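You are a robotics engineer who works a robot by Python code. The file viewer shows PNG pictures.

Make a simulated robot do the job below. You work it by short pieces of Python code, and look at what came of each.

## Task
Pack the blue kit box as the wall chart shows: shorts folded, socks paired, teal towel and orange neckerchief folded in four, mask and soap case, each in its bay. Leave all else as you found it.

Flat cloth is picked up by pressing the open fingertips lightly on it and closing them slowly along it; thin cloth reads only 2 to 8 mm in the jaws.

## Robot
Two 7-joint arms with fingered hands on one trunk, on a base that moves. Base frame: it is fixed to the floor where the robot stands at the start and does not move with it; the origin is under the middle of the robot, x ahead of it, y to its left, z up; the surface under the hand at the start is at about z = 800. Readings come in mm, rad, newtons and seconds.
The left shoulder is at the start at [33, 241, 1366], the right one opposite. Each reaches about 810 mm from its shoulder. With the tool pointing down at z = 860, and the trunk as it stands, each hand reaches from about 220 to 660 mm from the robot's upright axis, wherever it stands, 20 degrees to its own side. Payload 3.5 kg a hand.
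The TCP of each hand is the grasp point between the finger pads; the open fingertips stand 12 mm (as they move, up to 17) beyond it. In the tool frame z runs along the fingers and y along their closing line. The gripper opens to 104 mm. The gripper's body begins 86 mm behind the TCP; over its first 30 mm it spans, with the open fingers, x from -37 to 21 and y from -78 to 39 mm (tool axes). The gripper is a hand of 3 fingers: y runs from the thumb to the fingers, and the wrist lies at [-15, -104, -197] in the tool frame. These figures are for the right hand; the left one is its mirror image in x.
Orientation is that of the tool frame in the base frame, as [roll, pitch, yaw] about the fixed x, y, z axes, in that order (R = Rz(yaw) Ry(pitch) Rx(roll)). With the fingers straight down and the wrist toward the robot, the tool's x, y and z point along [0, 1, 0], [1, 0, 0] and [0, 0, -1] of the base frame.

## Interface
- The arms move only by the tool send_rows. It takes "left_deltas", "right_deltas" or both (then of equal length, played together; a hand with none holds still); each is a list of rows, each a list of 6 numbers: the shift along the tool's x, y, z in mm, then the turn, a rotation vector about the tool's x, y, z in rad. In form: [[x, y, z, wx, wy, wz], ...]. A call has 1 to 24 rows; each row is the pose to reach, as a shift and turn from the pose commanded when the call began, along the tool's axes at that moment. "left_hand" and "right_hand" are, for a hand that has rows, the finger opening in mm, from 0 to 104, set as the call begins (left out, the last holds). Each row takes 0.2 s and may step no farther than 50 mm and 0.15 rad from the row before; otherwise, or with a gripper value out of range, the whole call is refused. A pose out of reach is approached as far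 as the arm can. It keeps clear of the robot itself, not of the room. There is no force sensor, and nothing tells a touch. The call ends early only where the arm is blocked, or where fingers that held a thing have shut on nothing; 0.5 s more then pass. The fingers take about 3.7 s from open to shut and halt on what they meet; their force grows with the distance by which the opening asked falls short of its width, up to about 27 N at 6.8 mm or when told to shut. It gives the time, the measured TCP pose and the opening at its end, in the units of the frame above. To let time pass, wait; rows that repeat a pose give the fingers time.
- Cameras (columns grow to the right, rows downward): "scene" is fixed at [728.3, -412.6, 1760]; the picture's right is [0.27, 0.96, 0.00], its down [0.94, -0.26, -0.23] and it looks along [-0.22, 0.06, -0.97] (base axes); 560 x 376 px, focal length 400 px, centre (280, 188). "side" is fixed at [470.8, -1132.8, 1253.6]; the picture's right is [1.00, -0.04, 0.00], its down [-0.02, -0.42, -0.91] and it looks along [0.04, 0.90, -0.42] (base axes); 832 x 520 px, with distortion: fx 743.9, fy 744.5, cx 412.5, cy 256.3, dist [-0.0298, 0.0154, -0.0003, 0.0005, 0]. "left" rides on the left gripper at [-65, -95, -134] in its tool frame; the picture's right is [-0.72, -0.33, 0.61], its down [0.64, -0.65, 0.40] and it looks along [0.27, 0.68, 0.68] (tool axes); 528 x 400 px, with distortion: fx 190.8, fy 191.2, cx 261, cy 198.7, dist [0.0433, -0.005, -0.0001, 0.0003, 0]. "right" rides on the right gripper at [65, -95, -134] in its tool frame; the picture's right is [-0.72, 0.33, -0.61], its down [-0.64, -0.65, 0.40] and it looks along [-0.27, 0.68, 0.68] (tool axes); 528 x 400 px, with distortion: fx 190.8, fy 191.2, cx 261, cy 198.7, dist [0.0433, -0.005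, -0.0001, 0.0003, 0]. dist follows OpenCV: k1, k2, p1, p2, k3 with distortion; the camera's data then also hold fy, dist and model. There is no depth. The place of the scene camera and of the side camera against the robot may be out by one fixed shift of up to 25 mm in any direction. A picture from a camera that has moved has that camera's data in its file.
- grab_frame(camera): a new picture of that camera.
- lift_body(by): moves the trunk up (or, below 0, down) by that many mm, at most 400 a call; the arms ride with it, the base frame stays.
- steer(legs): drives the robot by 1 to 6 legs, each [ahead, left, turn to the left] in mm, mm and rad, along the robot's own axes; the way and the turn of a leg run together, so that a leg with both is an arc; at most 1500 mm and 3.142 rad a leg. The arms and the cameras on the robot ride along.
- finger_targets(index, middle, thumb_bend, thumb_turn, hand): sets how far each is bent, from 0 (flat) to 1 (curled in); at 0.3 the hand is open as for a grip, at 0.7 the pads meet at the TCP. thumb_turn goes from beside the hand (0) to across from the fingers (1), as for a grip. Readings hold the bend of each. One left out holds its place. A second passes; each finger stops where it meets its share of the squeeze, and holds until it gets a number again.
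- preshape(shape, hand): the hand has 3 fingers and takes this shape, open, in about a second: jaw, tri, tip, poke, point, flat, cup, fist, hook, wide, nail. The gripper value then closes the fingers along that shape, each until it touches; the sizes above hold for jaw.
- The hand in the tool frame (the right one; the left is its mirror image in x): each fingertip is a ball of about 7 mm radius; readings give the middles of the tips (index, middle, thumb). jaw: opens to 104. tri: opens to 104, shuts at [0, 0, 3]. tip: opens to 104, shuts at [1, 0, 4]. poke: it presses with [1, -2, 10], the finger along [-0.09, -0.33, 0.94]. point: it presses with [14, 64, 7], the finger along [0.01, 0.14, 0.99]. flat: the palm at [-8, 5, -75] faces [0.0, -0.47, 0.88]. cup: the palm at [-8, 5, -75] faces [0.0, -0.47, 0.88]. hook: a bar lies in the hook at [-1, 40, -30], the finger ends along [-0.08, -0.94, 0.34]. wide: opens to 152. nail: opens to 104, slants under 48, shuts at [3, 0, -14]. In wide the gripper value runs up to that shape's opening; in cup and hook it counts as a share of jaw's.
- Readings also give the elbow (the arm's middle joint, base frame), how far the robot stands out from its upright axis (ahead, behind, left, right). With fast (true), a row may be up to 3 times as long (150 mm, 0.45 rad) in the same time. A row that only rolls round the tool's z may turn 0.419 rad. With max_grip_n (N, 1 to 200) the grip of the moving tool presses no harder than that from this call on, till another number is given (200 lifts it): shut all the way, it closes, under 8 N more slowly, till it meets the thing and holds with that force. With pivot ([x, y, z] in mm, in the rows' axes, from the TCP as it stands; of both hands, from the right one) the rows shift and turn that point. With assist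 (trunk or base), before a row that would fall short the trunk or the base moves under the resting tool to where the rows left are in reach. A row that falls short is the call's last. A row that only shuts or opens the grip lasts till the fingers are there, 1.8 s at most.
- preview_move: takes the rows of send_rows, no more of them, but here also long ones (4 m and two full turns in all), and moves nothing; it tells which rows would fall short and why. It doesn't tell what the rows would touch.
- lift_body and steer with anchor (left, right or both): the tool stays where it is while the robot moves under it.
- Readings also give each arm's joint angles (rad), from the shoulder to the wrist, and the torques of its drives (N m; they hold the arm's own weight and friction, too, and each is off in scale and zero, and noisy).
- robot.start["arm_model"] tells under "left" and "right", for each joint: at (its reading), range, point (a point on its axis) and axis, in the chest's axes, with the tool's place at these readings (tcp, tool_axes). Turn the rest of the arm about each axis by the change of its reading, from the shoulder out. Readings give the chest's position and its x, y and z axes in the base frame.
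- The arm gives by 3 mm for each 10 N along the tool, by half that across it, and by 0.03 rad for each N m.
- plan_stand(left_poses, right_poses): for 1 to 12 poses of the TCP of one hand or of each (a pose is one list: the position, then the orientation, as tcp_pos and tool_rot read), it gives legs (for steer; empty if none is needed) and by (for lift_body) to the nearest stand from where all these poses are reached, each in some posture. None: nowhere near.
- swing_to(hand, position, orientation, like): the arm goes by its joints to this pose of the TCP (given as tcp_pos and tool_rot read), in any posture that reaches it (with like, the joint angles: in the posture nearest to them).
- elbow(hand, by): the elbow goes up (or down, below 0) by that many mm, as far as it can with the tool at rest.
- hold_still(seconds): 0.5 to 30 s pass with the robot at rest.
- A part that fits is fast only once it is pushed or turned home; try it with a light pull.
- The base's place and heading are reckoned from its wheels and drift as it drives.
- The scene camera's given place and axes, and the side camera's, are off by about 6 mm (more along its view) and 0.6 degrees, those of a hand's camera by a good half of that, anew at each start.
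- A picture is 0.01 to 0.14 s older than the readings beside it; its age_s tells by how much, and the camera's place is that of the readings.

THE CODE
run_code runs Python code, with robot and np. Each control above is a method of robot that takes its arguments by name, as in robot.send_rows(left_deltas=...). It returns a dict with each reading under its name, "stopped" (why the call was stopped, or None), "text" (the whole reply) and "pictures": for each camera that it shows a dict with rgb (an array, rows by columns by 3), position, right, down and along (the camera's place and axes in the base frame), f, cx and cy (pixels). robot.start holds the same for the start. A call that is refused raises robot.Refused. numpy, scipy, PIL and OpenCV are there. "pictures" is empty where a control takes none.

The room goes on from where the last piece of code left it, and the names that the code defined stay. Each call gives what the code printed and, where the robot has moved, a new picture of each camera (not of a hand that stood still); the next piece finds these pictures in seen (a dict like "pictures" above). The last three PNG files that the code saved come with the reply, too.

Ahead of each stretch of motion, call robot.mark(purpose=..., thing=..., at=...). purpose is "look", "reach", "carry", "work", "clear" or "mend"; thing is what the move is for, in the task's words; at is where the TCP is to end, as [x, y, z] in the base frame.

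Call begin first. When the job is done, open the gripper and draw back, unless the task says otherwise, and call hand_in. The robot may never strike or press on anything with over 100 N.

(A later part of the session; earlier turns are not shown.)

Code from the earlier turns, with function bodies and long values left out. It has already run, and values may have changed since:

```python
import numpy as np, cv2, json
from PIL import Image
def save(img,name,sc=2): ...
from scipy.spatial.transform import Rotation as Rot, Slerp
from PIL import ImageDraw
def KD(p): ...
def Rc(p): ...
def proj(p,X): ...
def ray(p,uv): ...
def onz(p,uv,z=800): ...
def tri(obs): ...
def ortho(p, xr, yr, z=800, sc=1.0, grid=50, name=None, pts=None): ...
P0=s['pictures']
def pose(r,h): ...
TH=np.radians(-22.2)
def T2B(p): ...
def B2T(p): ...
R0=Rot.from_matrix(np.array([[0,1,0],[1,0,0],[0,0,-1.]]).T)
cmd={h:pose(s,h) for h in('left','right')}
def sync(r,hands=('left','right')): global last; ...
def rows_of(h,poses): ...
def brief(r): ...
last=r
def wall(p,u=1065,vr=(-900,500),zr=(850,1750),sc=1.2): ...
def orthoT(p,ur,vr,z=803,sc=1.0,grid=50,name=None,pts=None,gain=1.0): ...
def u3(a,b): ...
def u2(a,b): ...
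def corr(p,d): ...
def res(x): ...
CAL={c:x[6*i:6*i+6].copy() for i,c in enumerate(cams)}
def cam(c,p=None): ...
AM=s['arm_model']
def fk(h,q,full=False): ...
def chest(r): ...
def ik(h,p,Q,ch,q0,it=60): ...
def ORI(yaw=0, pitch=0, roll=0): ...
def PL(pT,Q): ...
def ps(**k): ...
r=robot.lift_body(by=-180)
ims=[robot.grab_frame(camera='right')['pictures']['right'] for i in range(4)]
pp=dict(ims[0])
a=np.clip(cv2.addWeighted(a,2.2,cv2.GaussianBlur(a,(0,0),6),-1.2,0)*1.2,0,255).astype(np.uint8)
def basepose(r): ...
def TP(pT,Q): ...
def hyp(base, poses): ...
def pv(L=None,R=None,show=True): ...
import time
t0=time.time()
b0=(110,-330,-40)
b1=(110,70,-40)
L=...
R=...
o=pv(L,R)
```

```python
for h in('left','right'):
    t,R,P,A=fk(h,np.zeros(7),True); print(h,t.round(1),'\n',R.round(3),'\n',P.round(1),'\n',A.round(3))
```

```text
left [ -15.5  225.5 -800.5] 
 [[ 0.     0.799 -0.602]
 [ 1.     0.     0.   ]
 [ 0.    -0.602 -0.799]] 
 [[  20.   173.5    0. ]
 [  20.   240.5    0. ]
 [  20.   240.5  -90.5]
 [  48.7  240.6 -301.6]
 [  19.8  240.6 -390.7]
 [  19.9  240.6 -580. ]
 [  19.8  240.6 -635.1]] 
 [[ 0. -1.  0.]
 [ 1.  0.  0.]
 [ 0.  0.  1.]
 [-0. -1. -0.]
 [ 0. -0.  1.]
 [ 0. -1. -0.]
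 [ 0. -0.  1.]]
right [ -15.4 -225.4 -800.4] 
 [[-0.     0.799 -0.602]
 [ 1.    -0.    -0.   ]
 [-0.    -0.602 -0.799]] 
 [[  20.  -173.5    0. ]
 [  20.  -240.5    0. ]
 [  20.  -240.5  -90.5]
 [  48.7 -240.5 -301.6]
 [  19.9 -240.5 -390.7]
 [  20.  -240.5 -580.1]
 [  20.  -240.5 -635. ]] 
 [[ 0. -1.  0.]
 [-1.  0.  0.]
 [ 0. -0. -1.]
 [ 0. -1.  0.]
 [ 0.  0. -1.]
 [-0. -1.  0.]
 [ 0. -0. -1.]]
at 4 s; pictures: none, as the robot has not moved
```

```python
RZ0=fk('left',np.zeros(7))[1]; RZ0=Rot.from_matrix(RZ0).as_matrix()
LIM=np.array(AM['left']['range'])
E0=np.array([28.7,0,-301.6]); F0=np.array([-28.7,0,-278.4])
def wrap(a): return (a+np.pi)%(2*np.pi)-np.pi
PSI=np.radians(np.arange(-180,180,5.))
def sweep(h,p,Q,ch):
    c,C=ch; sg=1 if h=='left' else -1
    Rt=C.T@Q.as_matrix(); t=C.T@(p-c); S=np.array([20,240.5*sg,0]); W=t+Rt@np.array([15.1*sg,-104.4,-197.3])
    d=W-S; D=np.linalg.norm(d); l1=np.linalg.norm(E0); l2=np.linalg.norm(F0)
    cs=(D*D-l1*l1-l2*l2)/(2*l1*l2)
    if abs(cs)>1: return None
    q4=np.arccos(cs)+np.arctan2(28.7,301.6)+np.arctan2(28.7,278.4)
    R4=Rot.from_rotvec([0,-q4,0]).as_matrix(); w0=E0+R4@F0
    n=d/D; Ra=Rot.align_vectors([n],[w0/np.linalg.norm(w0)])[0]
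    R3=Rot.from_rotvec(PSI[:,None]*n)*Ra
    e=R3.as_euler('YXZ'); q123=np.c_[-e[:,0],sg*e[:,1],sg*e[:,2]]
    alt=np.c_[wrap(q123[:,0]+np.pi),wrap(np.pi-q123[:,1]),wrap(q123[:,2]+np.pi)]
    Rw=(R3*Rot.from_matrix(R4)).inv()*Rot.from_matrix(Rt@RZ0.T)
    e=Rw.as_euler('ZYZ'); q567=np.c_[sg*e[:,0],-e[:,1],sg*e[:,2]]
    alt2=np.c_[wrap(q567[:,0]+np.pi),-q567[:,1],wrap(q567[:,2]+np.pi)]
    el=S+R3.apply(E0); out=[]
    for a in(q123,alt):
        for b in(q567,alt2): out.append(np.c_[a,np.full(len(PSI),q4),b])
    q=np.concatenate(out); el=np.tile(el,(4,1))
    mg=np.minimum(q-LIM[:,0],LIM[:,1]-q).min(1)
    return dict(q=q,mg=mg,el=c+el@C.T,S=c+C@S,W=c+C@W,D=D,elc=el,Wc=W,Sc=S)
import warnings; warnings.filterwarnings('ignore')
o=sweep('right',*pose(last,'right'),chest(last)); i=np.argmin(np.abs(o['q']-last['right_joint angles']).sum(1)); print(o['q'][i].round(2),last['right_joint angles'],o['el'][i],last['right_elbow'])
def chest_at(base,dz=-180):
    x=12.5+1.3+38.4*(-dz/180); pit=0.0348+0.1078*(-dz/180)
    b=T2B([base[0],base[1],0]); Rb=Rot.from_euler('z',np.radians(base[2])+TH)
    return b+Rb.apply([x,-3.5,1367.5+dz]),(Rb*Rot.from_euler('y',pit)).as_matrix()
def segs(a,b,n=6): return a[...,None,:]+(b-a)[...,None,:]*np.linspace(0,1,n)[:,None]
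def torso_d(pc):
    z=np.clip(pc[...,2],-260,60); return np.sqrt((pc[...,0]-35)**2+pc[...,1]**2+(pc[...,2]-z)**2)-125
def armopts(h,p,Q,ch,neg6=True):
    o=sweep(h,p,Q,ch)
    if o is None: return None
    c,C=ch; sg=1 if h=='left' else -1
    ok=(o['mg']>0.03)
    if neg6: ok&=(o['q'][:,5]<0.3)
    if not ok.any(): return None
    el=o['el'][ok]; n=len(el)
    hand=p+Q.apply(np.array([[0,0,0],[0,0,-50],[0,20,-100],[0,-50,-125],[-65*sg,-95,-134]])); hr=[15,40,35,45,25]
    pts=np.concatenate([segs(np.tile(o['S'],(n,1)),el)[:,2:],segs(el,np.tile(o['W'],(n,1))),np.tile(hand,(n,1,1))],1)
    rad=np.r_[[50]*4,[48]*5,60,hr]
    td=(torso_d((pts-c)@C)-rad).min(1)
    pT=B2T(pts[:,:10].reshape(-1,3)).reshape(n,10,3)
    tb=np.where(pT[...,0]>341-60,pT[...,2]-rad[:10]-800,999).min(1)
    return dict(q=o['q'][ok],mg=o['mg'][ok],pts=pts,rad=rad,td=td,tb=tb,D=o['D'],el=el)
def score1(a): return np.minimum(np.minimum(a['mg']*200,a['td']),np.minimum(a['tb']-30,(580-a['D'])*3))
def pair(L,R,ch):
    a=armopts('left',*L,ch); b=armopts('right',*R,ch)
    if a is None or b is None: return -999,(a is None,b is None)
    sa=score1(a);sb=score1(b); ia=np.argsort(-sa)[:8]; ib=np.argsort(-sb)[:8]
    d=np.linalg.norm(a['pts'][ia][:,None,:,None]-b['pts'][ib][None,:,None,:],axis=-1)-a['rad'][:,None]-b['rad'][None,:]
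    d=d.min((2,3)); sc=np.minimum(np.minimum(sa[ia][:,None],sb[ib][None,:]),d); i,j=np.unravel_index(np.argmax(sc),sc.shape)
    return sc[i,j],(a['q'][ia[i]].round(2),b['q'][ib[j]].round(2),round(sa[ia[i]]),round(sb[ib[j]]),round(d[i,j]))
def single(h,P,ch):
    a=armopts(h,*P,ch)
    if a is None: return -999,None
    sa=score1(a);i=np.argmax(sa); return round(sa[i]),a['q'][i].round(2)
t0=time.time()
# per hand: which yaws work for which base offsets
for hd in(-60,-45,-30,30,45):
  for dv in (100,0,-100,-200,-300,-400):
    ch=chest_at((120,0,hd)); far='left' if hd<0 else 'right'; near='right' if hd<0 else 'left'
    f=[y for y in range(-135,136,15) if single(far,TP([825,dv,815],ORI(y)),ch)[0]>10]
    n=[y for y in range(-135,136,15) if single(near,TP([410,dv,815],ORI(y)),ch)[0]>10]
    print(hd,dv,'far',(min(f),max(f)) if f else None,'near',(min(n),max(n)) if n else None)
print(time.time()-t0)
```

```text
[-0.42  0.41  0.28  2.46  0.26 -0.64  0.25] [-0.426, 0.438, 0.267, 2.456, 0.23, -0.63, 0.302] [ -51.21367915 -368.53028569  939.04027915] [-51.0, -375.0, 943.0]
-60 100 far (-120, 135) near None
-60 0 far (-135, 135) near None
-60 -100 far (-120, 105) near (45, 90)
-60 -200 far (-105, 60) near (-60, 105)
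-60 -300 far (-90, 30) near (-90, 90)
-60 -400 far (-45, -30) near (-120, 60)
-45 100 far (-105, 120) near None
-45 0 far (-105, 105) near (75, 90)
-45 -100 far (-105, 75) near (45, 135)
-45 -200 far (-90, 30) near (-105, 135)
-45 -300 far (-60, -15) near (-120, 135)
-45 -400 far None near (-135, 120)
-30 100 far (-90, 90) near (60, 90)
-30 0 far (-90, 60) near (75, 135)
-30 -100 far (-75, 30) near (60, 135)
-30 -200 far (-45, 0) near (-135, 135)
-30 -300 far None near (-90, 135)
-30 -400 far None near (-120, 135)
30 100 far (-30, 75) near (-135, -60)
30 0 far (-60, 90) near (-135, -75)
30 -100 far (-90, 90) near (-105, -75)
30 -200 far (-105, 75) near None
30 -300 far (-105, 60) near None
30 -400 far (-105, 30) near None
45 100 far (-75, 105) near (-135, -60)
45 0 far (-105, 120) near (-105, -75)
45 -100 far (-120, 105) near None
45 -200 far (-135, 90) near None
45 -300 far (-120, 75) near None
45 -400 far (-105, 30) near None
0.6375463008880615
at 4 s; pictures: none, as the robot has not moved
```

```python
res_=[]
for hd in(-70,-60,-50,-40):
 for v0 in(-230,-280,-330,-380):
  for st in (330,380,430):
   for yr in(-90,-60,90):
    for yl in (-90,):
      c0=chest_at((120,v0,hd)); c1=chest_at((120,v0+st,hd))
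      tl=20; tr=20 if yr<0 else -10
      a=pair(TP([825,-572,815],ORI(yl)),TP([410,-680,815],ORI(yr)),c0)
      b=pair(TP([825,-215,825],ORI(yl,tl)),TP([410,-105,825],ORI(yr,tr)),c1)
      m=pair(TP([825,-572+(357-st)/2,920],ORI(yl,10)),TP([410,-680+(575-st)/2,990],ORI(yr,tr/2)),c0)
      res_.append((round(min(a[0],b[0],m[0])),hd,v0,st,yr,round(a[0]),round(m[0]),round(b[0]),a[1],b[1]))
res_.sort(key=lambda t:-t[0])
for t in res_[:14]: print(t[:8]); 
print(res_[0])
print([t[:8] for t in res_ if t[4]==-90][:5]); print([t[:8] for t in res_ if t[4]==90][:5])
```

```text
(41, -50, -380, 380, 90, 80, 82, 41)
(30, -50, -380, 430, 90, 80, 86, 30)
(24, -50, -330, 330, 90, 24, 86, 41)
(24, -50, -330, 380, 90, 24, 90, 30)
(19, -60, -380, 430, 90, 41, 47, 19)
(19, -50, -380, 330, 90, 80, 76, 19)
(8, -60, -330, 380, 90, 8, 52, 19)
(8, -60, -330, 430, 90, 8, 56, 33)
(-1, -70, -230, 430, -60, 53, 51, -1)
(-6, -70, -230, 380, -60, 53, 42, -6)
(-6, -70, -280, 430, -60, 51, 33, -6)
(-6, -60, -280, 430, -60, 47, 34, -6)
(-31, -60, -280, 380, -60, 47, 19, -31)
(-31, -60, -330, 430, -60, 75, 6, -31)
(41, -50, -380, 380, 90, 80, 82, 41, (array([ 1.55,  0.13,  2.04,  0.84, -1.08, -1.28, -1.91]), array([ 1.38,  0.12, -1.65,  1.17,  1.97, -1.26, -1.54]), 80, 90, 252), (array([ 1.43,  0.17,  1.96,  0.82, -0.61, -1.47, -2.03]), array([ 1.21, -0.19, -1.58,  1.46,  1.41, -1.27, -0.84]), 75, 41, 85))
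[(-999, -70, -230, 330, -90, 12, -999, -999), (-999, -70, -230, 380, -90, 12, -999, -999), (-999, -70, -230, 430, -90, 12, -999, -999), (-999, -70, -280, 330, -90, 10, -999, -999), (-999, -70, -280, 380, -90, 10, -999, -999)]
[(41, -50, -380, 380, 90, 80, 82, 41), (30, -50, -380, 430, 90, 80, 86, 30), (24, -50, -330, 330, 90, 24, 86, 41), (24, -50, -330, 380, 90, 24, 90, 30), (19, -60, -380, 430, 90, 41, 47, 19)]
at 4 s; pictures: none, as the robot has not moved
```

```python
_ao=armopts
def armopts(h,p,Q,ch,neg6=True):
    a=_ao(h,p,Q,ch,neg6)
    if a is None: return None
    k=(a['q'][:,2]<0.4)&(a['q'][:,2]>-2.2)&(a['q'][:,1]<1.5)
    if not k.any(): return None
    return {n:(v[k] if n not in('rad','D') else v) for n,v in a.items()}
res_=[]
for hd in(-60,-50,-40):
 for v0 in(-280,-330,-380,-430):
  for st in (280,330,380,430):
   for yr in(60,90):
    for yl in (-70,-50):
      c0=chest_at((120,v0,hd)); c1=chest_at((120,v0+st,hd))
      a=pair(TP([830,-572,815],ORI(yl)),TP([405,-683,815],ORI(yr)),c0)
      b=pair(TP([830,-215,825],Rot.from_rotvec(T2B([-.3,0,0]))*ORI(yl)),TP([405,-105,825],Rot.from_rotvec(T2B([-.2,0,0]))*ORI(yr)),c1)
      m=pair(TP([830,-572+(357-st)/2,920],ORI(yl,10)),TP([405,-680+(575-st)/2,990],ORI(yr)),c0)
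      res_.append((round(min(a[0],b[0],m[0])),hd,v0,st,yl,yr,round(a[0]),round(m[0]),round(b[0]),a[1],b[1]))
res_.sort(key=lambda t:-t[0])
for t in res_[:14]: print(t[:9]); 
print(res_[0]); print(B2T((Rot.from_rotvec(T2B([-.3,0,0]))*ORI(0)).apply([0,0,1])))
```

```text
(84, -40, -380, 430, -50, 90, 121, 117, 84)
(82, -50, -280, 380, -50, 60, 93, 117, 82)
(82, -50, -330, 430, -50, 60, 114, 115, 82)
(77, -60, -280, 430, -50, 60, 77, 91, 77)
(76, -50, -330, 430, -50, 90, 93, 98, 76)
(70, -40, -380, 380, -50, 90, 121, 104, 70)
(70, -40, -430, 430, -70, 90, 116, 92, 70)
(70, -40, -430, 430, -50, 90, 116, 92, 70)
(68, -60, -280, 380, -70, 60, 77, 90, 68)
(68, -60, -280, 380, -50, 60, 77, 90, 68)
(68, -60, -280, 430, -70, 60, 77, 91, 68)
(68, -60, -330, 430, -70, 60, 83, 88, 68)
(68, -60, -330, 430, -50, 60, 83, 88, 68)
(66, -50, -280, 380, -50, 90, 66, 100, 76)
(84, -40, -380, 430, -50, 90, 121, 117, 84, (array([ 0.96,  0.49, -0.56,  1.02,  0.74, -0.99, -0.03]), array([ 1.39,  0.43, -1.66,  1.46,  1.95, -1.14, -1.42]), 122, 121, 279), (array([ 0.95,  0.05,  0.31,  0.85,  0.4 , -0.94, -0.55]), array([ 1.33,  0.12, -1.65,  1.69,  1.47, -1.16, -0.74]), 84, 89, 98))
[-0.         -0.29552021 -0.95533649]
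at 4 s; pictures: none, as the robot has not moved
```

```python
from scipy.ndimage import gaussian_filter1d
DR=[np.zeros(3),Rot.identity()]   # true = R*reported + t
def rep(p,Q): return DR[1].inv().apply(p-DR[0]),DR[1].inv()*Q
def tru(p,Q): return DR[1].apply(p)+DR[0],DR[1]*Q
def TP(pT,Q): return rep(T2B(pT),Q)
def now(h): 
    p,Q=tru(*cmd[h]); return B2T(p),Q
def cam(c,p=None,n=1):
    if p is None:
        ims=[robot.grab_frame(camera=c)['pictures'][c] for i in range(n)]
        p=dict(ims[0]); p['rgb']=np.mean([i['rgb'] for i in ims],0).astype(np.uint8)
    q=corr(p,CAL[c])
    if c in('left','right'):
        q['position']=DR[1].apply(q['position'])+DR[0]
        for k in('right','down','along'): q[k]=DR[1].apply(q[k])
    return q
def plan(L=None,R=None,v=44,w=0.135,sig=0.55):
    W={h:[cmd[h]]+list(x) for h,x in(('left',L),('right',R)) if x is not None}
    n=len(next(iter(W.values())))-1; vs=v if hasattr(v,'__len__') else [v]*n
    dur=[max(0.05,max(max(np.linalg.norm(x[i+1][0]-x[i][0])/vs[i],(x[i+1][1]*x[i][1].inv()).magnitude()/w) for x in W.values())) for i in range(n)]
    T=np.r_[0,np.cumsum(dur)]; pad=1.6*sig
    N=max(1,int(np.ceil(T[-1]+2*pad-0.5))); 
    ts=np.arange(-4,T[-1]+4,0.02); tc=np.clip(ts,0,T[-1]); tr=-pad+(T[-1]+2*pad)*np.arange(1,N+1)/N
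    out={}
    for h,x in W.items():
        P=np.array([a[0] for a in x]); Pf=np.c_[[np.interp(tc,T,P[:,k]) for k in range(3)]].T
        q=Slerp(T,Rot.concatenate([a[1] for a in x]))(tc).as_quat()
        sgn=np.r_[1,np.cumprod(np.sign((q[1:]*q[:-1]).sum(1)))]; q*=sgn[:,None]
        F=gaussian_filter1d(np.c_[Pf,q],max(sig,0.02)/0.02,axis=0,mode='nearest')
        G=np.c_[[np.interp(tr,ts,F[:,k]) for k in range(7)]].T
        out[h]=[(g[:3],Rot.from_quat(g[3:])) for g in G]; out[h][-1]=x[-1]
    return out
def check(pl):
    k={}
    for h,x in pl.items():
        idx=np.unique(np.round(np.linspace(0,len(x)-1,min(24,len(x)))).astype(int)); k[h[0].upper()]=[x[i] for i in idx]
    o=pv(show=False,**k); ok=o is not None and 'every row is in reach' in o['text']
    if not ok and o: print('PREVIEW:','\n'.join(l for l in o['text'].split('\n') if 'fingertips at the last' not in l))
    return ok
def play(pl,lh=None,rh=None,chk=True,**kw):
    global last
    if chk and not check(pl): raise RuntimeError('not in reach; nothing moved')
    N=len(next(iter(pl.values()))); nc=int(np.ceil(N/24)); cuts=np.linspace(0,N,nc+1).round().astype(int)
    for a,b in zip(cuts[:-1],cuts[1:]):
        k=dict(kw)
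        for h,x in pl.items(): k[h+'_deltas']=rows_of(h,x[a:b])
        if a==0:
            if lh is not None:k['left_hand']=lh
            if rh is not None:k['right_hand']=rh
        r=robot.send_rows(**k); last=r
        for h,x in pl.items(): cmd[h]=x[b-1]
        if r['stopped'] or 'short' in r['text']:
            print(r['text']); brief(r); sync(r,list(pl)); raise RuntimeError('stopped')
    return r
def go(L=None,R=None,lh=None,rh=None,v=44,w=0.135,sig=0.55,**kw): return play(plan(L,R,v,w,sig),lh,rh,**kw)
def brief(r=None):
    r=r or last
    print('t',r['time_s'],'stopped',r['stopped'])
    for h in('left','right'):
        p,Q=pose(r,h); tips=p+Q.apply(np.array(r[h+'_fingertips']))
        print(' ',h,'T',B2T(tru(p,Q)[0]).round(1),'w',r[h+'_grip_width'],'err',B2T(p-cmd[h][0]).round(1),round((Q*cmd[h][1].inv()).magnitude(),3),'tipz',(tips[:,2]-7).round(1),'q',np.round(r[h+'_joint angles'],2),'elbow',B2T(tru(np.array(r[h+'_elbow']),Q)[0]).round())
    print('  base',np.round(baseT(r),1),'chest z',r['chest position'][2])
def baseT(r=None):
    p,Q=tru(*basepose(r or last)); return np.r_[B2T(p)[:2],np.degrees(Q.as_rotvec()[2]-TH)]
def mark(purpose,thing,pT): robot.mark(purpose=purpose,thing=thing,at=[float(a) for a in T2B(pT)])
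S1=(120,-320,-50)
Lp=hyp(S1,[TP([810,-555,950],ORI(-50))])[0]; Rp=hyp(S1,[TP([410,-670,950],ORI(65))])[0]
print(Lp[0],Rp[0])
pr,Qr=cmd['right']
Rm=(np.array([440,-300,960.]),Rot.from_euler('y',-0.30)*R0); Lm=(np.array([450,120,945.]),R0)
full=plan([Lm,Lp],[Rm,Rp]); print(len(full['left']),check(full))
```

```text
[622.14389482 381.01557748 950.        ] [453.1239619    0.67722511 950.        ]
PREVIEW: right hand would fall short: row 3, 4, 5, 6 (row 3: joint 4 at its end (1 is at the shoulder); short by 7.0 mm and 0.035 rad; another posture of the arm reaches the last pose; with assist the robot looks for a place from which the rows are in reach)
21 False
at 4 s; pictures: scene, side
```

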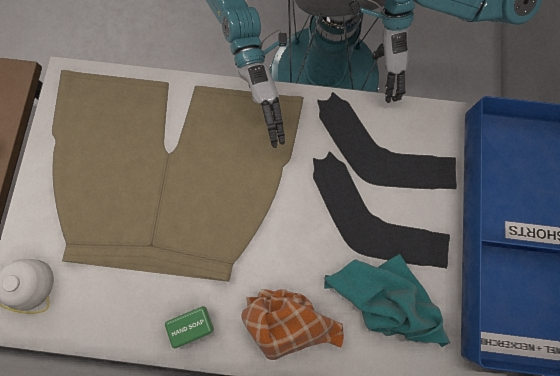

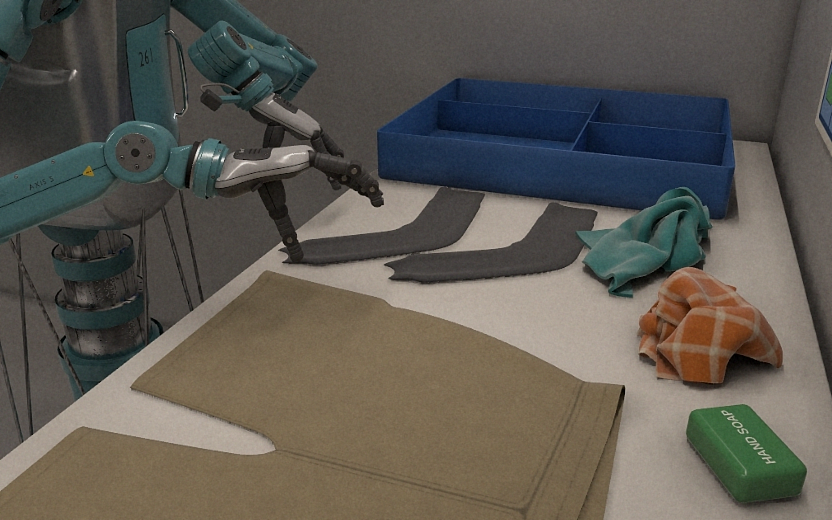

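```python
Rm=(np.array([520,-290,940.]),Rot.from_euler('y',-0.30)*R0); Lm=(np.array([460,70,950.]),R0)
print(check(plan([Lm,Lp],[Rm,Rp])))
mark('reach','shorts',B2T(Rm[0]))
go([Lm],[Rm],lh=38,rh=38); brief(); print(last['right_fingertips'])
a=wall(cam('right',n=4),vr=(-450,400),zr=(930,1450),sc=2)
a=np.clip(cv2.addWeighted(a,2.0,cv2.GaussianBlur(a,(0,0),5),-1.0,0)*1.2,0,255).astype(np.uint8)
Image.fromarray(a).save('a.png')
```

```text
True
t 6.0 stopped None
  left T [399.7 239.1 949.4] w 35.8 err [ 0.2  0.5 -0.6] 0.003 tipz [938.5 938.2 939.6] q [ 1.19  0.45 -1.16  2.15  0.56 -1.86  1.31] elbow [ 167.  443. 1051.]
  right T [591.  -72.5 939.7] w 36.5 err [-0.  -0.4 -0.3] 0.005 tipz [935.4 937.2 924. ] q [ 0.35  0.54 -0.07  2.22  0.34 -1.4   0.38] elbow [ 290. -307.  936.]
  base [-2.5  2.7 22.2] chest z 1187.1
[[6.1, 23.9, 4.5], [-12.2, 26.2, 3.3], [0.3, -24.0, 1.8]]
at 6 s; pictures: scene, right, left, side, a.png
```

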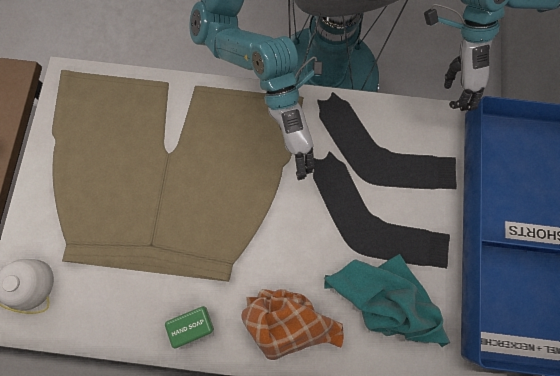

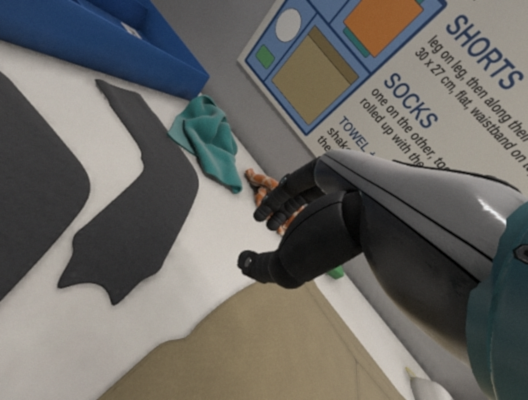

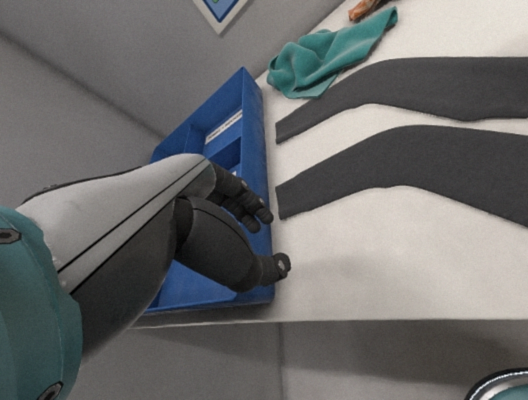

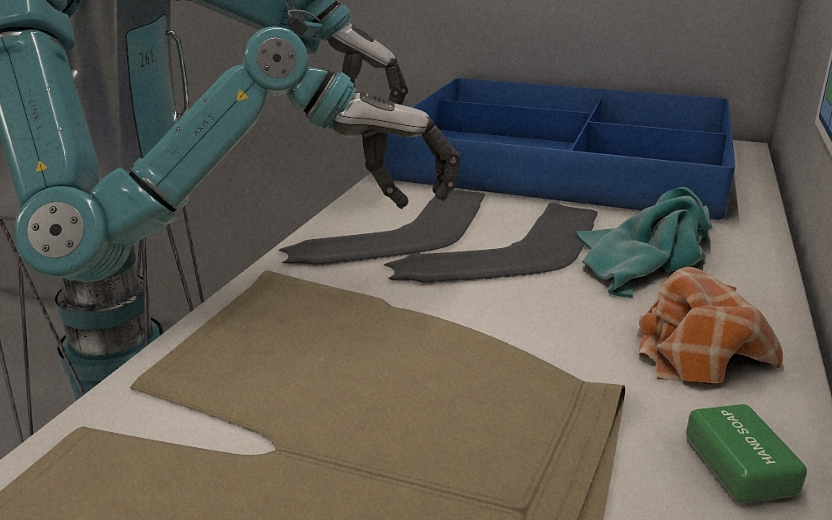

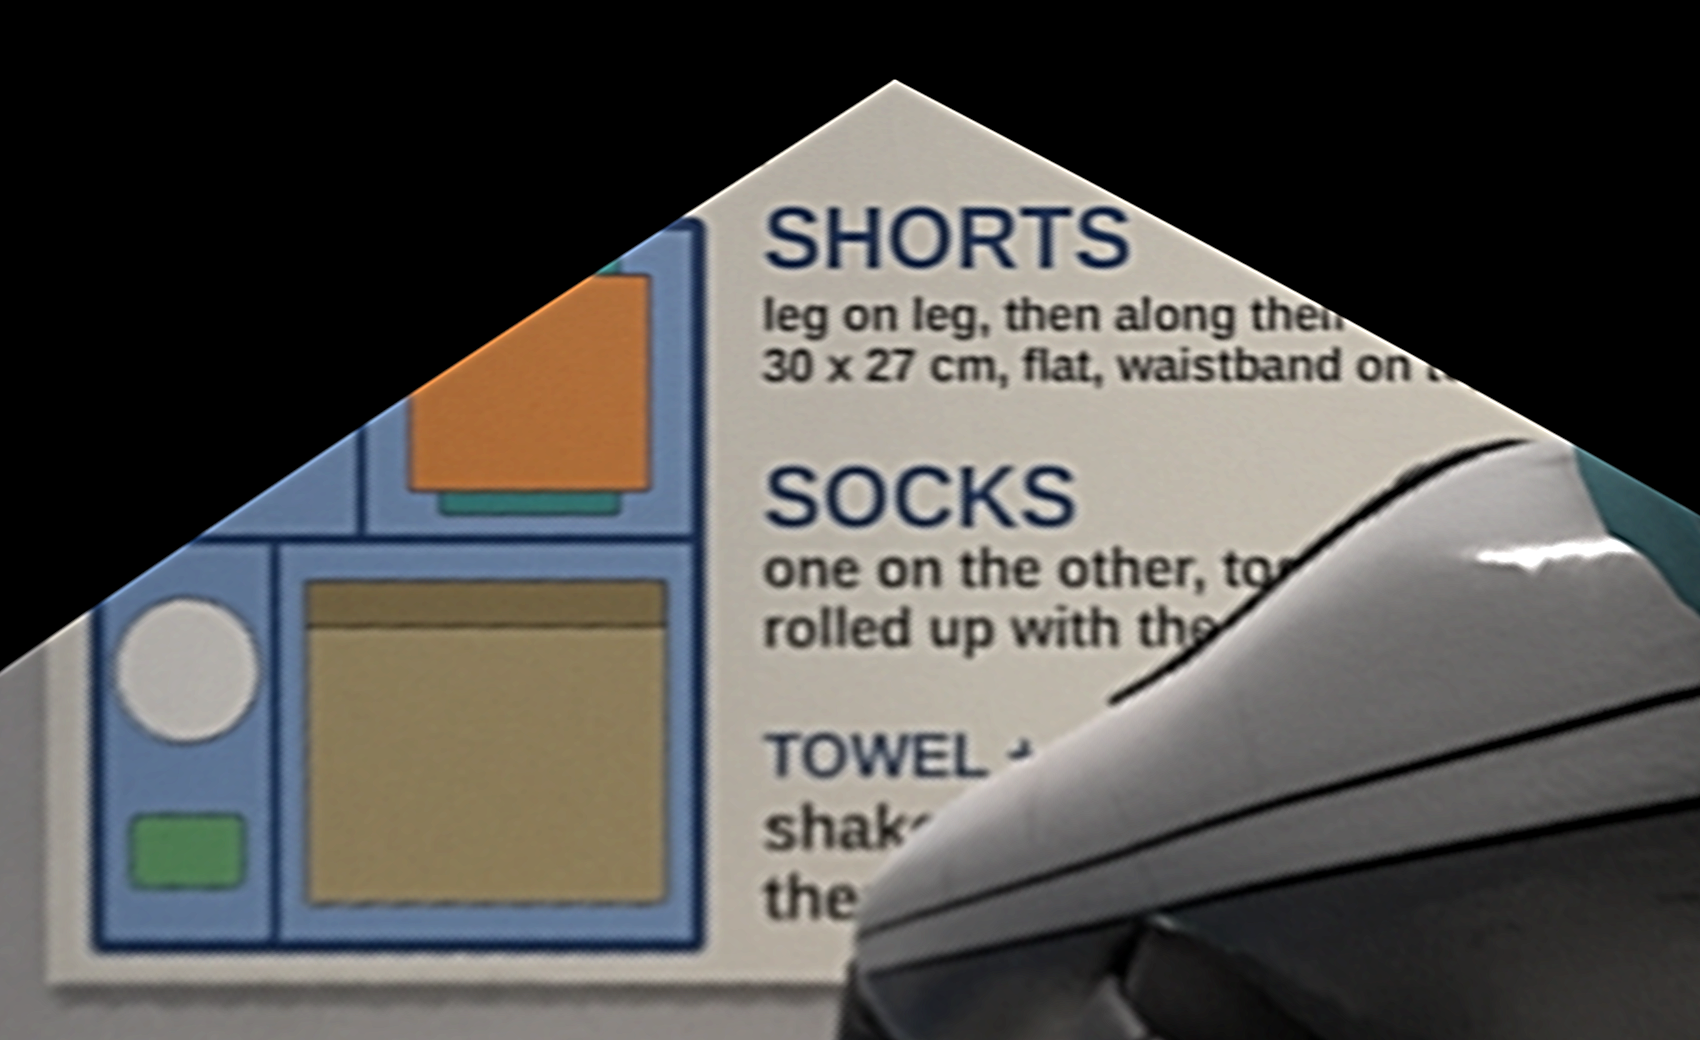

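```python
V2={c:robot.grab_frame(camera=c)['pictures'][c] for c in('left','right','scene','side')}; r2=last
def legs_to(S,turn_first=False):
    b=baseT(); d=np.array(S[:2])-b[:2]; dth=np.radians(S[2]-b[2])
    a=np.radians(S[2] if turn_first else b[2]); loc=[float(np.cos(a)*d[0]+np.sin(a)*d[1]),float(-np.sin(a)*d[0]+np.cos(a)*d[1]),0.]
    if abs(dth)<0.01: return [loc]
    if np.linalg.norm(d)<3: return [[0.,0.,float(dth)]]
    return [[0.,0.,float(dth)],loc] if turn_first else [loc,[0.,0.,float(dth)]]
def drive(S,turn_first=False,**k):
    lg=legs_to(S,turn_first); r=robot.steer(legs=lg,**k); sync(r); 
    if r['stopped']: print(r['text'])
    return r
mark('reach','shorts',[410,-670,950])
go([Lp],[Rp],w=0.145); brief()
print(legs_to(S1))
r=drive(S1); brief()
```

```text
t 9.8 stopped None
  left T [432.2 587.6 949.8] w 38.4 err [ 0.2 -0.3 -0.2] 0.004 tipz [938.7 939.4 939.9] q [ 1.21  0.94 -0.93  1.44  1.01 -1.14  0.4 ] elbow [  54.  532. 1106.]
  right T [419.7 171.8 949.6] w 39.0 err [ 0.4 -0.  -0.4] 0.004 tipz [938.4 939.3 939.3] q [ 1.15  0.19 -0.84  1.48  1.46 -1.67 -0.93] elbow [ 415. -131. 1040.]
  base [-2.5  2.7 22.2] chest z 1187.8
[[-8.504581604710111, -345.11948155741436, 0.0], [0.0, 0.0, -1.260127719939906]]
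t 15.2 stopped None
  left T [ 821.2 -527.4  949.6] w 38.4 err [0. 0. 0.] 0.0 tipz [938.5 939.2 939.7] q [ 1.21  0.94 -0.93  1.44  1.01 -1.14  0.41] elbow [ 639. -191. 1106.]
  right T [ 425.8 -656.8  949.6] w 39.0 err [0. 0. 0.] 0.0 tipz [938.4 939.3 939.3] q [ 1.15  0.19 -0.84  1.48  1.46 -1.68 -0.93] elbow [ 140. -755. 1040.]
  base [ 123.1 -322.7  -47.9] chest z 1187.8
at 15 s; pictures: scene, right, left, side
```

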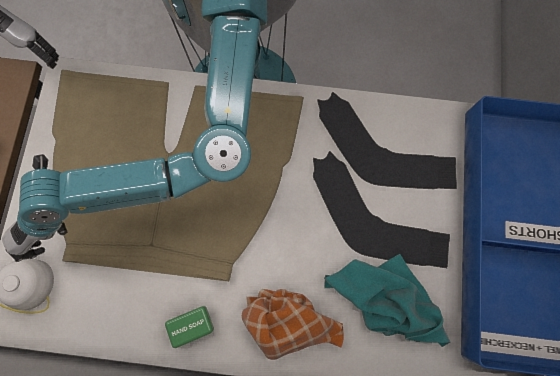

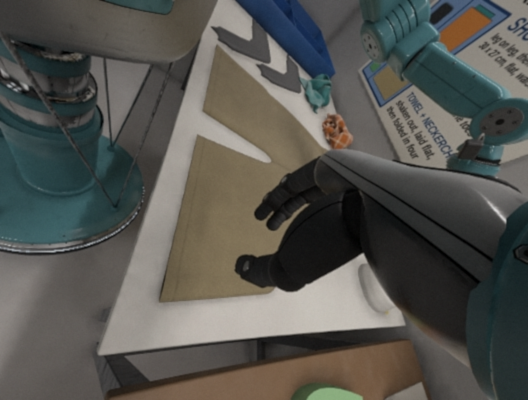

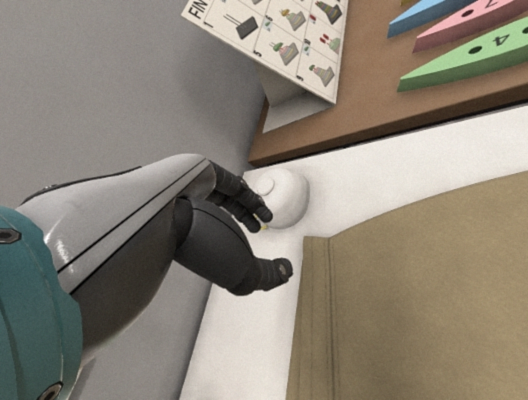

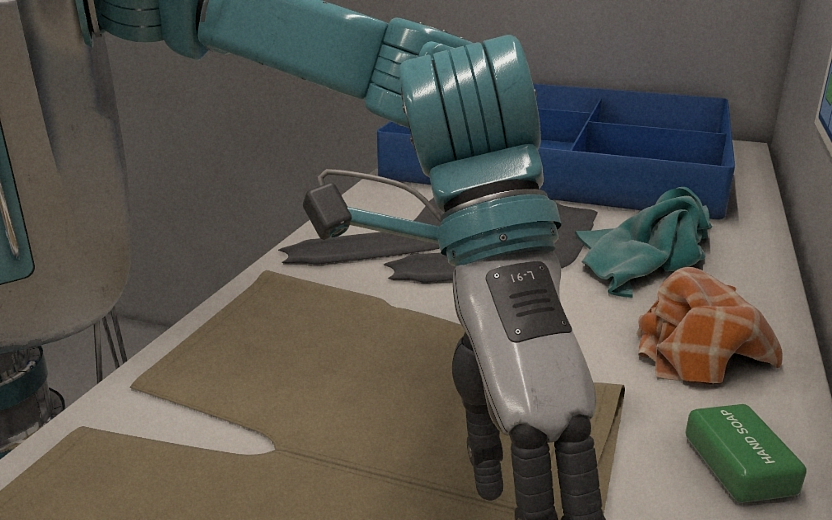

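```python
def overlay(p,ref,ur,vr,z=803,sc=2.5):
    a=np.array(orthoT(p,ur,vr,z,sc)); b=np.array(orthoT(ref,ur,vr,z,sc,grid=0))
    e=cv2.Canny(cv2.GaussianBlur(b,(0,0),sc*1.2),12,25)>0
    a[e]=[255,0,255]; return a
REF=cam('scene',P0['scene'])
cl=cam('left');cr=cam('right')
a=overlay(cl,REF,(600,1070),(-800,-400),sc=2); b=overlay(cr,REF,(300,770),(-800,-300),sc=2)
Image.fromarray(np.hstack([a,b])).save('a.png')
def marktips(c,p=None,sc=3,box=None):
    p=p or cam(c); I=Image.fromarray(p['rgb']).resize((p['rgb'].shape[1]*sc,p['rgb'].shape[0]*sc),Image.LANCZOS); d=ImageDraw.Draw(I)
    for h in('left','right'):
        pp,Q=tru(*pose(last,h)); X=pp+Q.apply(np.array(last[h+'_fingertips']))
        for Xi,(u,v) in zip(X,(proj(p,X)+.5)*sc-.5):
            rr=7*p['f']/max(30,(Xi-p['position'])@p['along'])*sc; d.ellipse([u-rr,v-rr,u+rr,v+rr],outline=(255,0,0))
    return I.crop([b*sc for b in box]) if box else I
marktips('scene',sc=4,box=(0,0,300,330)).save('b.png')
marktips('side',sc=3,box=(400,300,700,520)).save('c.png')
```

```text
at 15 s; pictures: a.png, b.png, c.png
```

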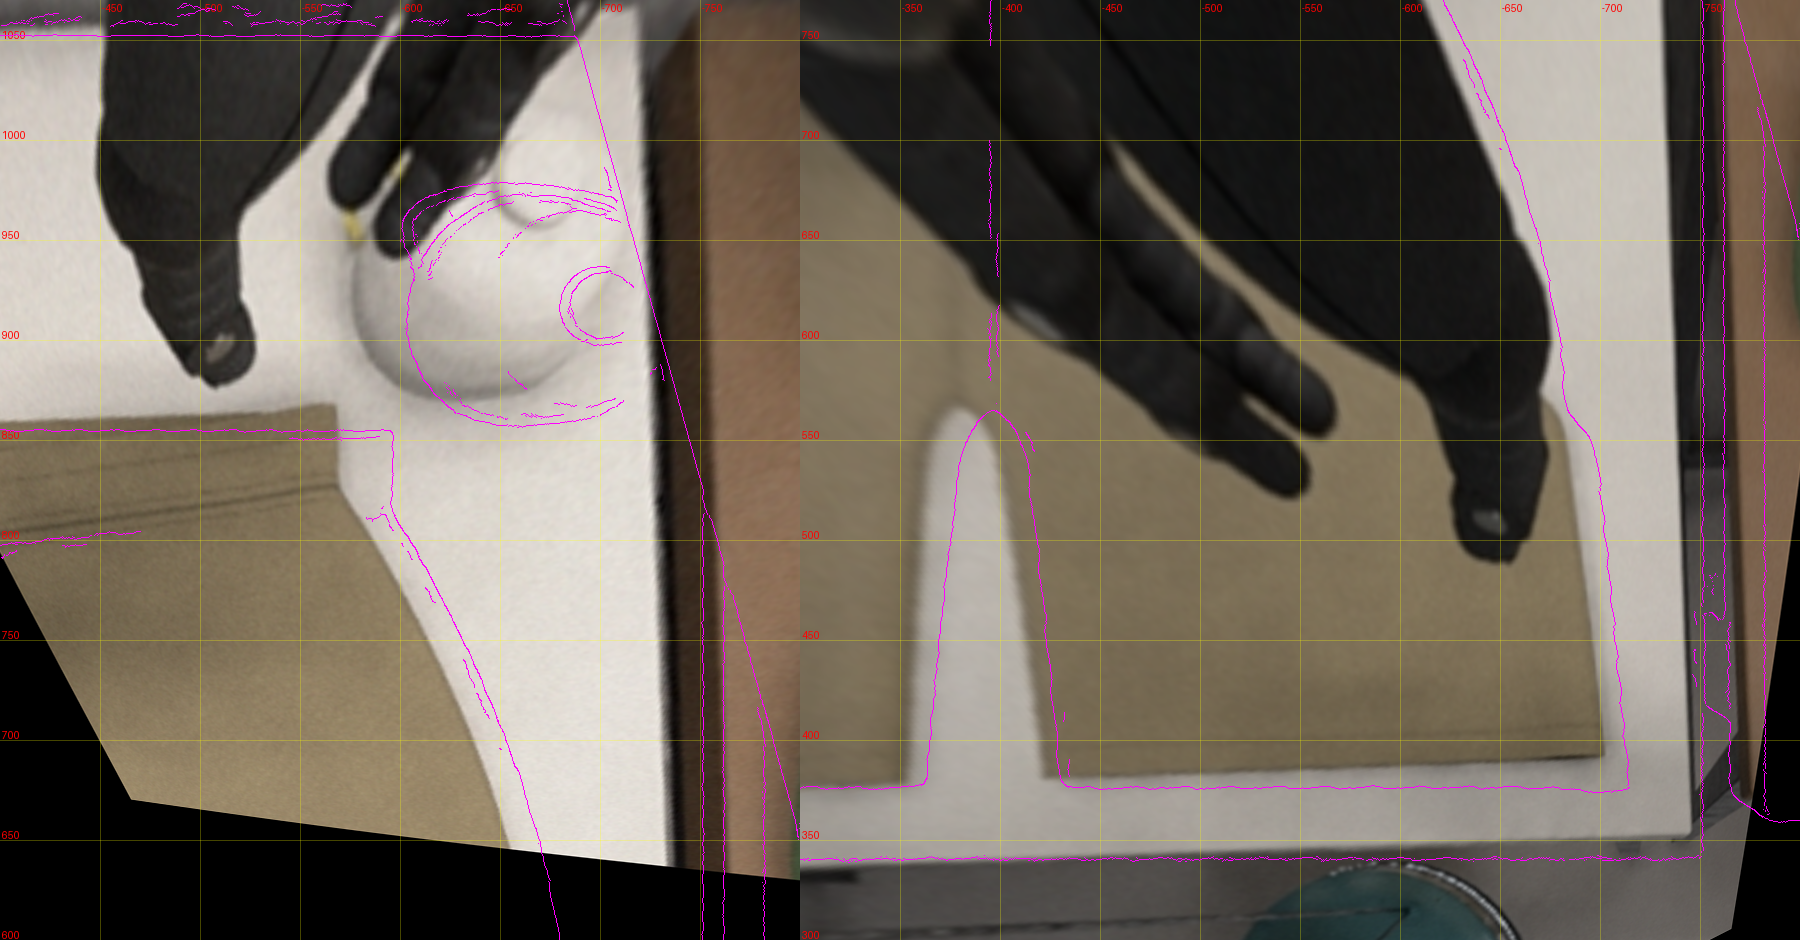

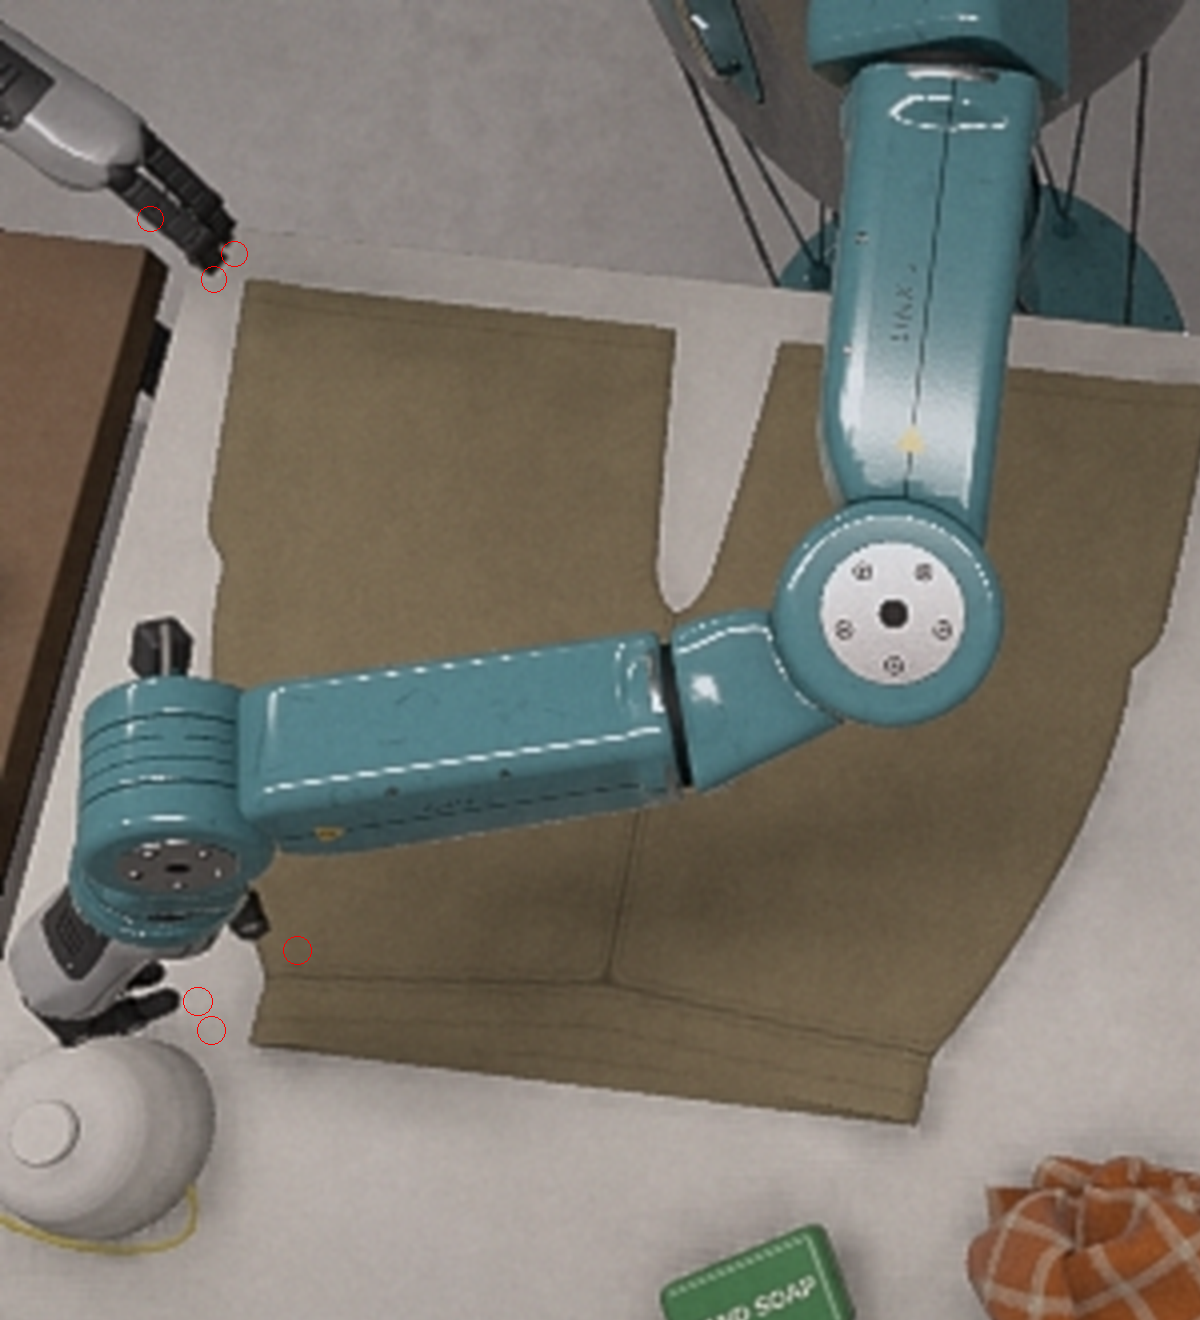

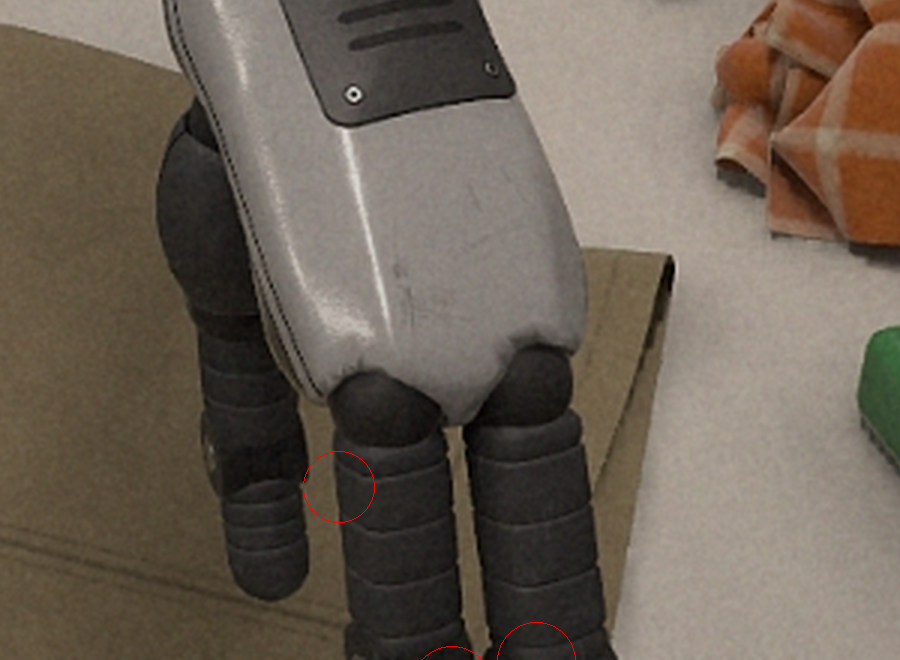

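```python
from scipy.optimize import minimize
from scipy.ndimage import map_coordinates
def handmask(c):
    m=np.ones((400,528),np.uint8)
    poly=np.array([[528,165],[390,150],[325,140],[225,185],[205,330],[260,335],[370,275],[440,370],[450,400],[528,400]])
    if c=='left': poly=poly.copy(); poly[:,0]=527-poly[:,0]
    cv2.fillPoly(m,[poly.astype(np.int32)],0); return m
def refedges(ref,z=803,ur=(325,1065),vr=(-765,335),excl=()):
    b=np.array(orthoT(ref,ur,vr,z,1,grid=0)); g=cv2.GaussianBlur(b.mean(2).astype(np.float32),(0,0),2)
    valid=cv2.erode((b.sum(2)>0).astype(np.uint8),np.ones((15,15),np.uint8))>0
    e=(cv2.Canny(g.astype(np.uint8),18,36,L2gradient=True)>0)&valid
    gy,gx=np.gradient(g); rr,cc=np.nonzero(e); n=-np.c_[gy[rr,cc],gx[rr,cc]]; n/=np.linalg.norm(n,axis=1,keepdims=True)
    P=np.c_[ur[1]-rr-.5,vr[1]-cc-.5]; k=np.ones(len(P),bool)
    for (u0,u1,v0,v1) in excl: k&=~((P[:,0]>u0)&(P[:,0]<u1)&(P[:,1]>v0)&(P[:,1]<v1))
    return P[k][::2],n[k][::2],z
def line_edges(a,b,n,z=800):
    m=int(np.linalg.norm(np.subtract(b,a))/3); return np.linspace(a,b,m),np.tile(n,(m,1)).astype(float),z
TABLE=[line_edges((341,-745),(341,330),(1,0)),line_edges((345,-751),(1045,-751),(0,1))]
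def register(edges,hands=('left','right'),apply=True,maxd=520,span=(30,3.0)):
    P=np.concatenate([np.c_[e[0],np.full(len(e[0]),e[2])] for e in edges]); N=np.concatenate([np.c_[e[1],np.zeros(len(e[1]))] for e in edges])
    b=np.r_[baseT()[:2],0]; C=[]
    for h in hands:
        p=cam(h,n=2); uv=proj(p,T2B(P)); m=handmask(h)
        k=(uv[:,0]>8)&(uv[:,0]<520)&(uv[:,1]>8)&(uv[:,1]<392)&(np.linalg.norm(T2B(P)-p['position'],axis=1)<maxd)
        k[k]&=m[uv[k,1].astype(int),uv[k,0].astype(int)]>0
        C.append((p,p['rgb'].mean(2).astype(np.float32),P[k],N[k]))
    def sc(x,d):
        Rz=Rot.from_euler('z',-np.radians(x[2]/8)); t=0
        for p,g,Pk,Nk in C:
            if len(Pk)==0: continue
            v=[]
            for o in(-d,-d/3,d/3,d):
                uv=proj(p,T2B(Rz.apply(Pk+o*Nk-b-[x[0],x[1],0])+b)); v.append(map_coordinates(g,[uv[:,1],uv[:,0]],order=1,mode='nearest'))
            t+=np.tanh((v[3]+v[2]-v[1]-v[0])/120).sum()
        return -t/max(1,sum(len(c[2]) for c in C))
    G=[(a,c,e) for a in np.linspace(-span[0],span[0],5) for c in np.linspace(-span[0],span[0],5) for e in np.linspace(-span[1]*8,span[1]*8,5)]
    x=np.array(min(G,key=lambda g:sc(g,20)))
    for d in(16,7,3): x=minimize(sc,x,args=(d,),method='Nelder-Mead',options=dict(initial_simplex=x+np.r_[np.zeros((1,3)),np.eye(3)*d*.6],xatol=.1,fatol=1e-4)).x
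    print('drift du,dv,deg',x[:2].round(1),round(x[2]/8,2),'score',round(-sc(x,3),2),[len(c[2]) for c in C])
    if apply: add_drift(x[0],x[1],x[2]/8)
    return x
def add_drift(du,dv,deg):
    b=T2B(np.r_[baseT()[:2],0]); Rz=Rot.from_euler('z',np.radians(deg))
    DR[0]=Rz.apply(DR[0]-b)+b+T2B([du,dv,0]); DR[1]=Rz*DR[1]
E_sh=refedges(REF,ur=(360,875),vr=(-730,-60),excl=[(300,430,-230,-140),(840,900,-740,-605),(840,900,-190,-50)])
register([E_sh]+TABLE,hands=('left',),apply=False);register([E_sh]+TABLE,hands=('right',),apply=False)
register([E_sh]+TABLE); brief()
cl=cam('left');cr=cam('right')
a=overlay(cl,REF,(600,1070),(-800,-400),sc=2); b=overlay(cr,REF,(300,770),(-800,-300),sc=2)
Image.fromarray(np.hstack([a,b])).save('a.png')
marktips('scene',sc=4,box=(0,0,120,300)).save('b.png')
marktips('side',sc=3,box=(400,300,700,520)).save('c.png')
```

```text
drift du,dv,deg [-1.4 -4. ] -1.55 score 0.74 [343]
drift du,dv,deg [2.  1.3] -2.02 score 0.65 [670]
drift du,dv,deg [1.6 0.6] -1.93 score 0.64 [343, 670]
t 15.2 stopped None
  left T [ 815.5 -550.2  949.6] w 38.4 err [0. 0. 0.] 0.0 tipz [938.5 939.2 939.7] q [ 1.21  0.94 -0.93  1.44  1.01 -1.14  0.41] elbow [ 645. -207. 1106.]
  right T [ 416.  -666.2  949.6] w 39.0 err [0. 0. 0.] 0.0 tipz [938.4 939.3 939.3] q [ 1.15  0.19 -0.84  1.48  1.46 -1.68 -0.93] elbow [ 127. -755. 1040.]
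  base [ 124.6 -322.1  -49.8] chest z 1187.8
at 15 s; pictures: a.png, b.png, c.png
```

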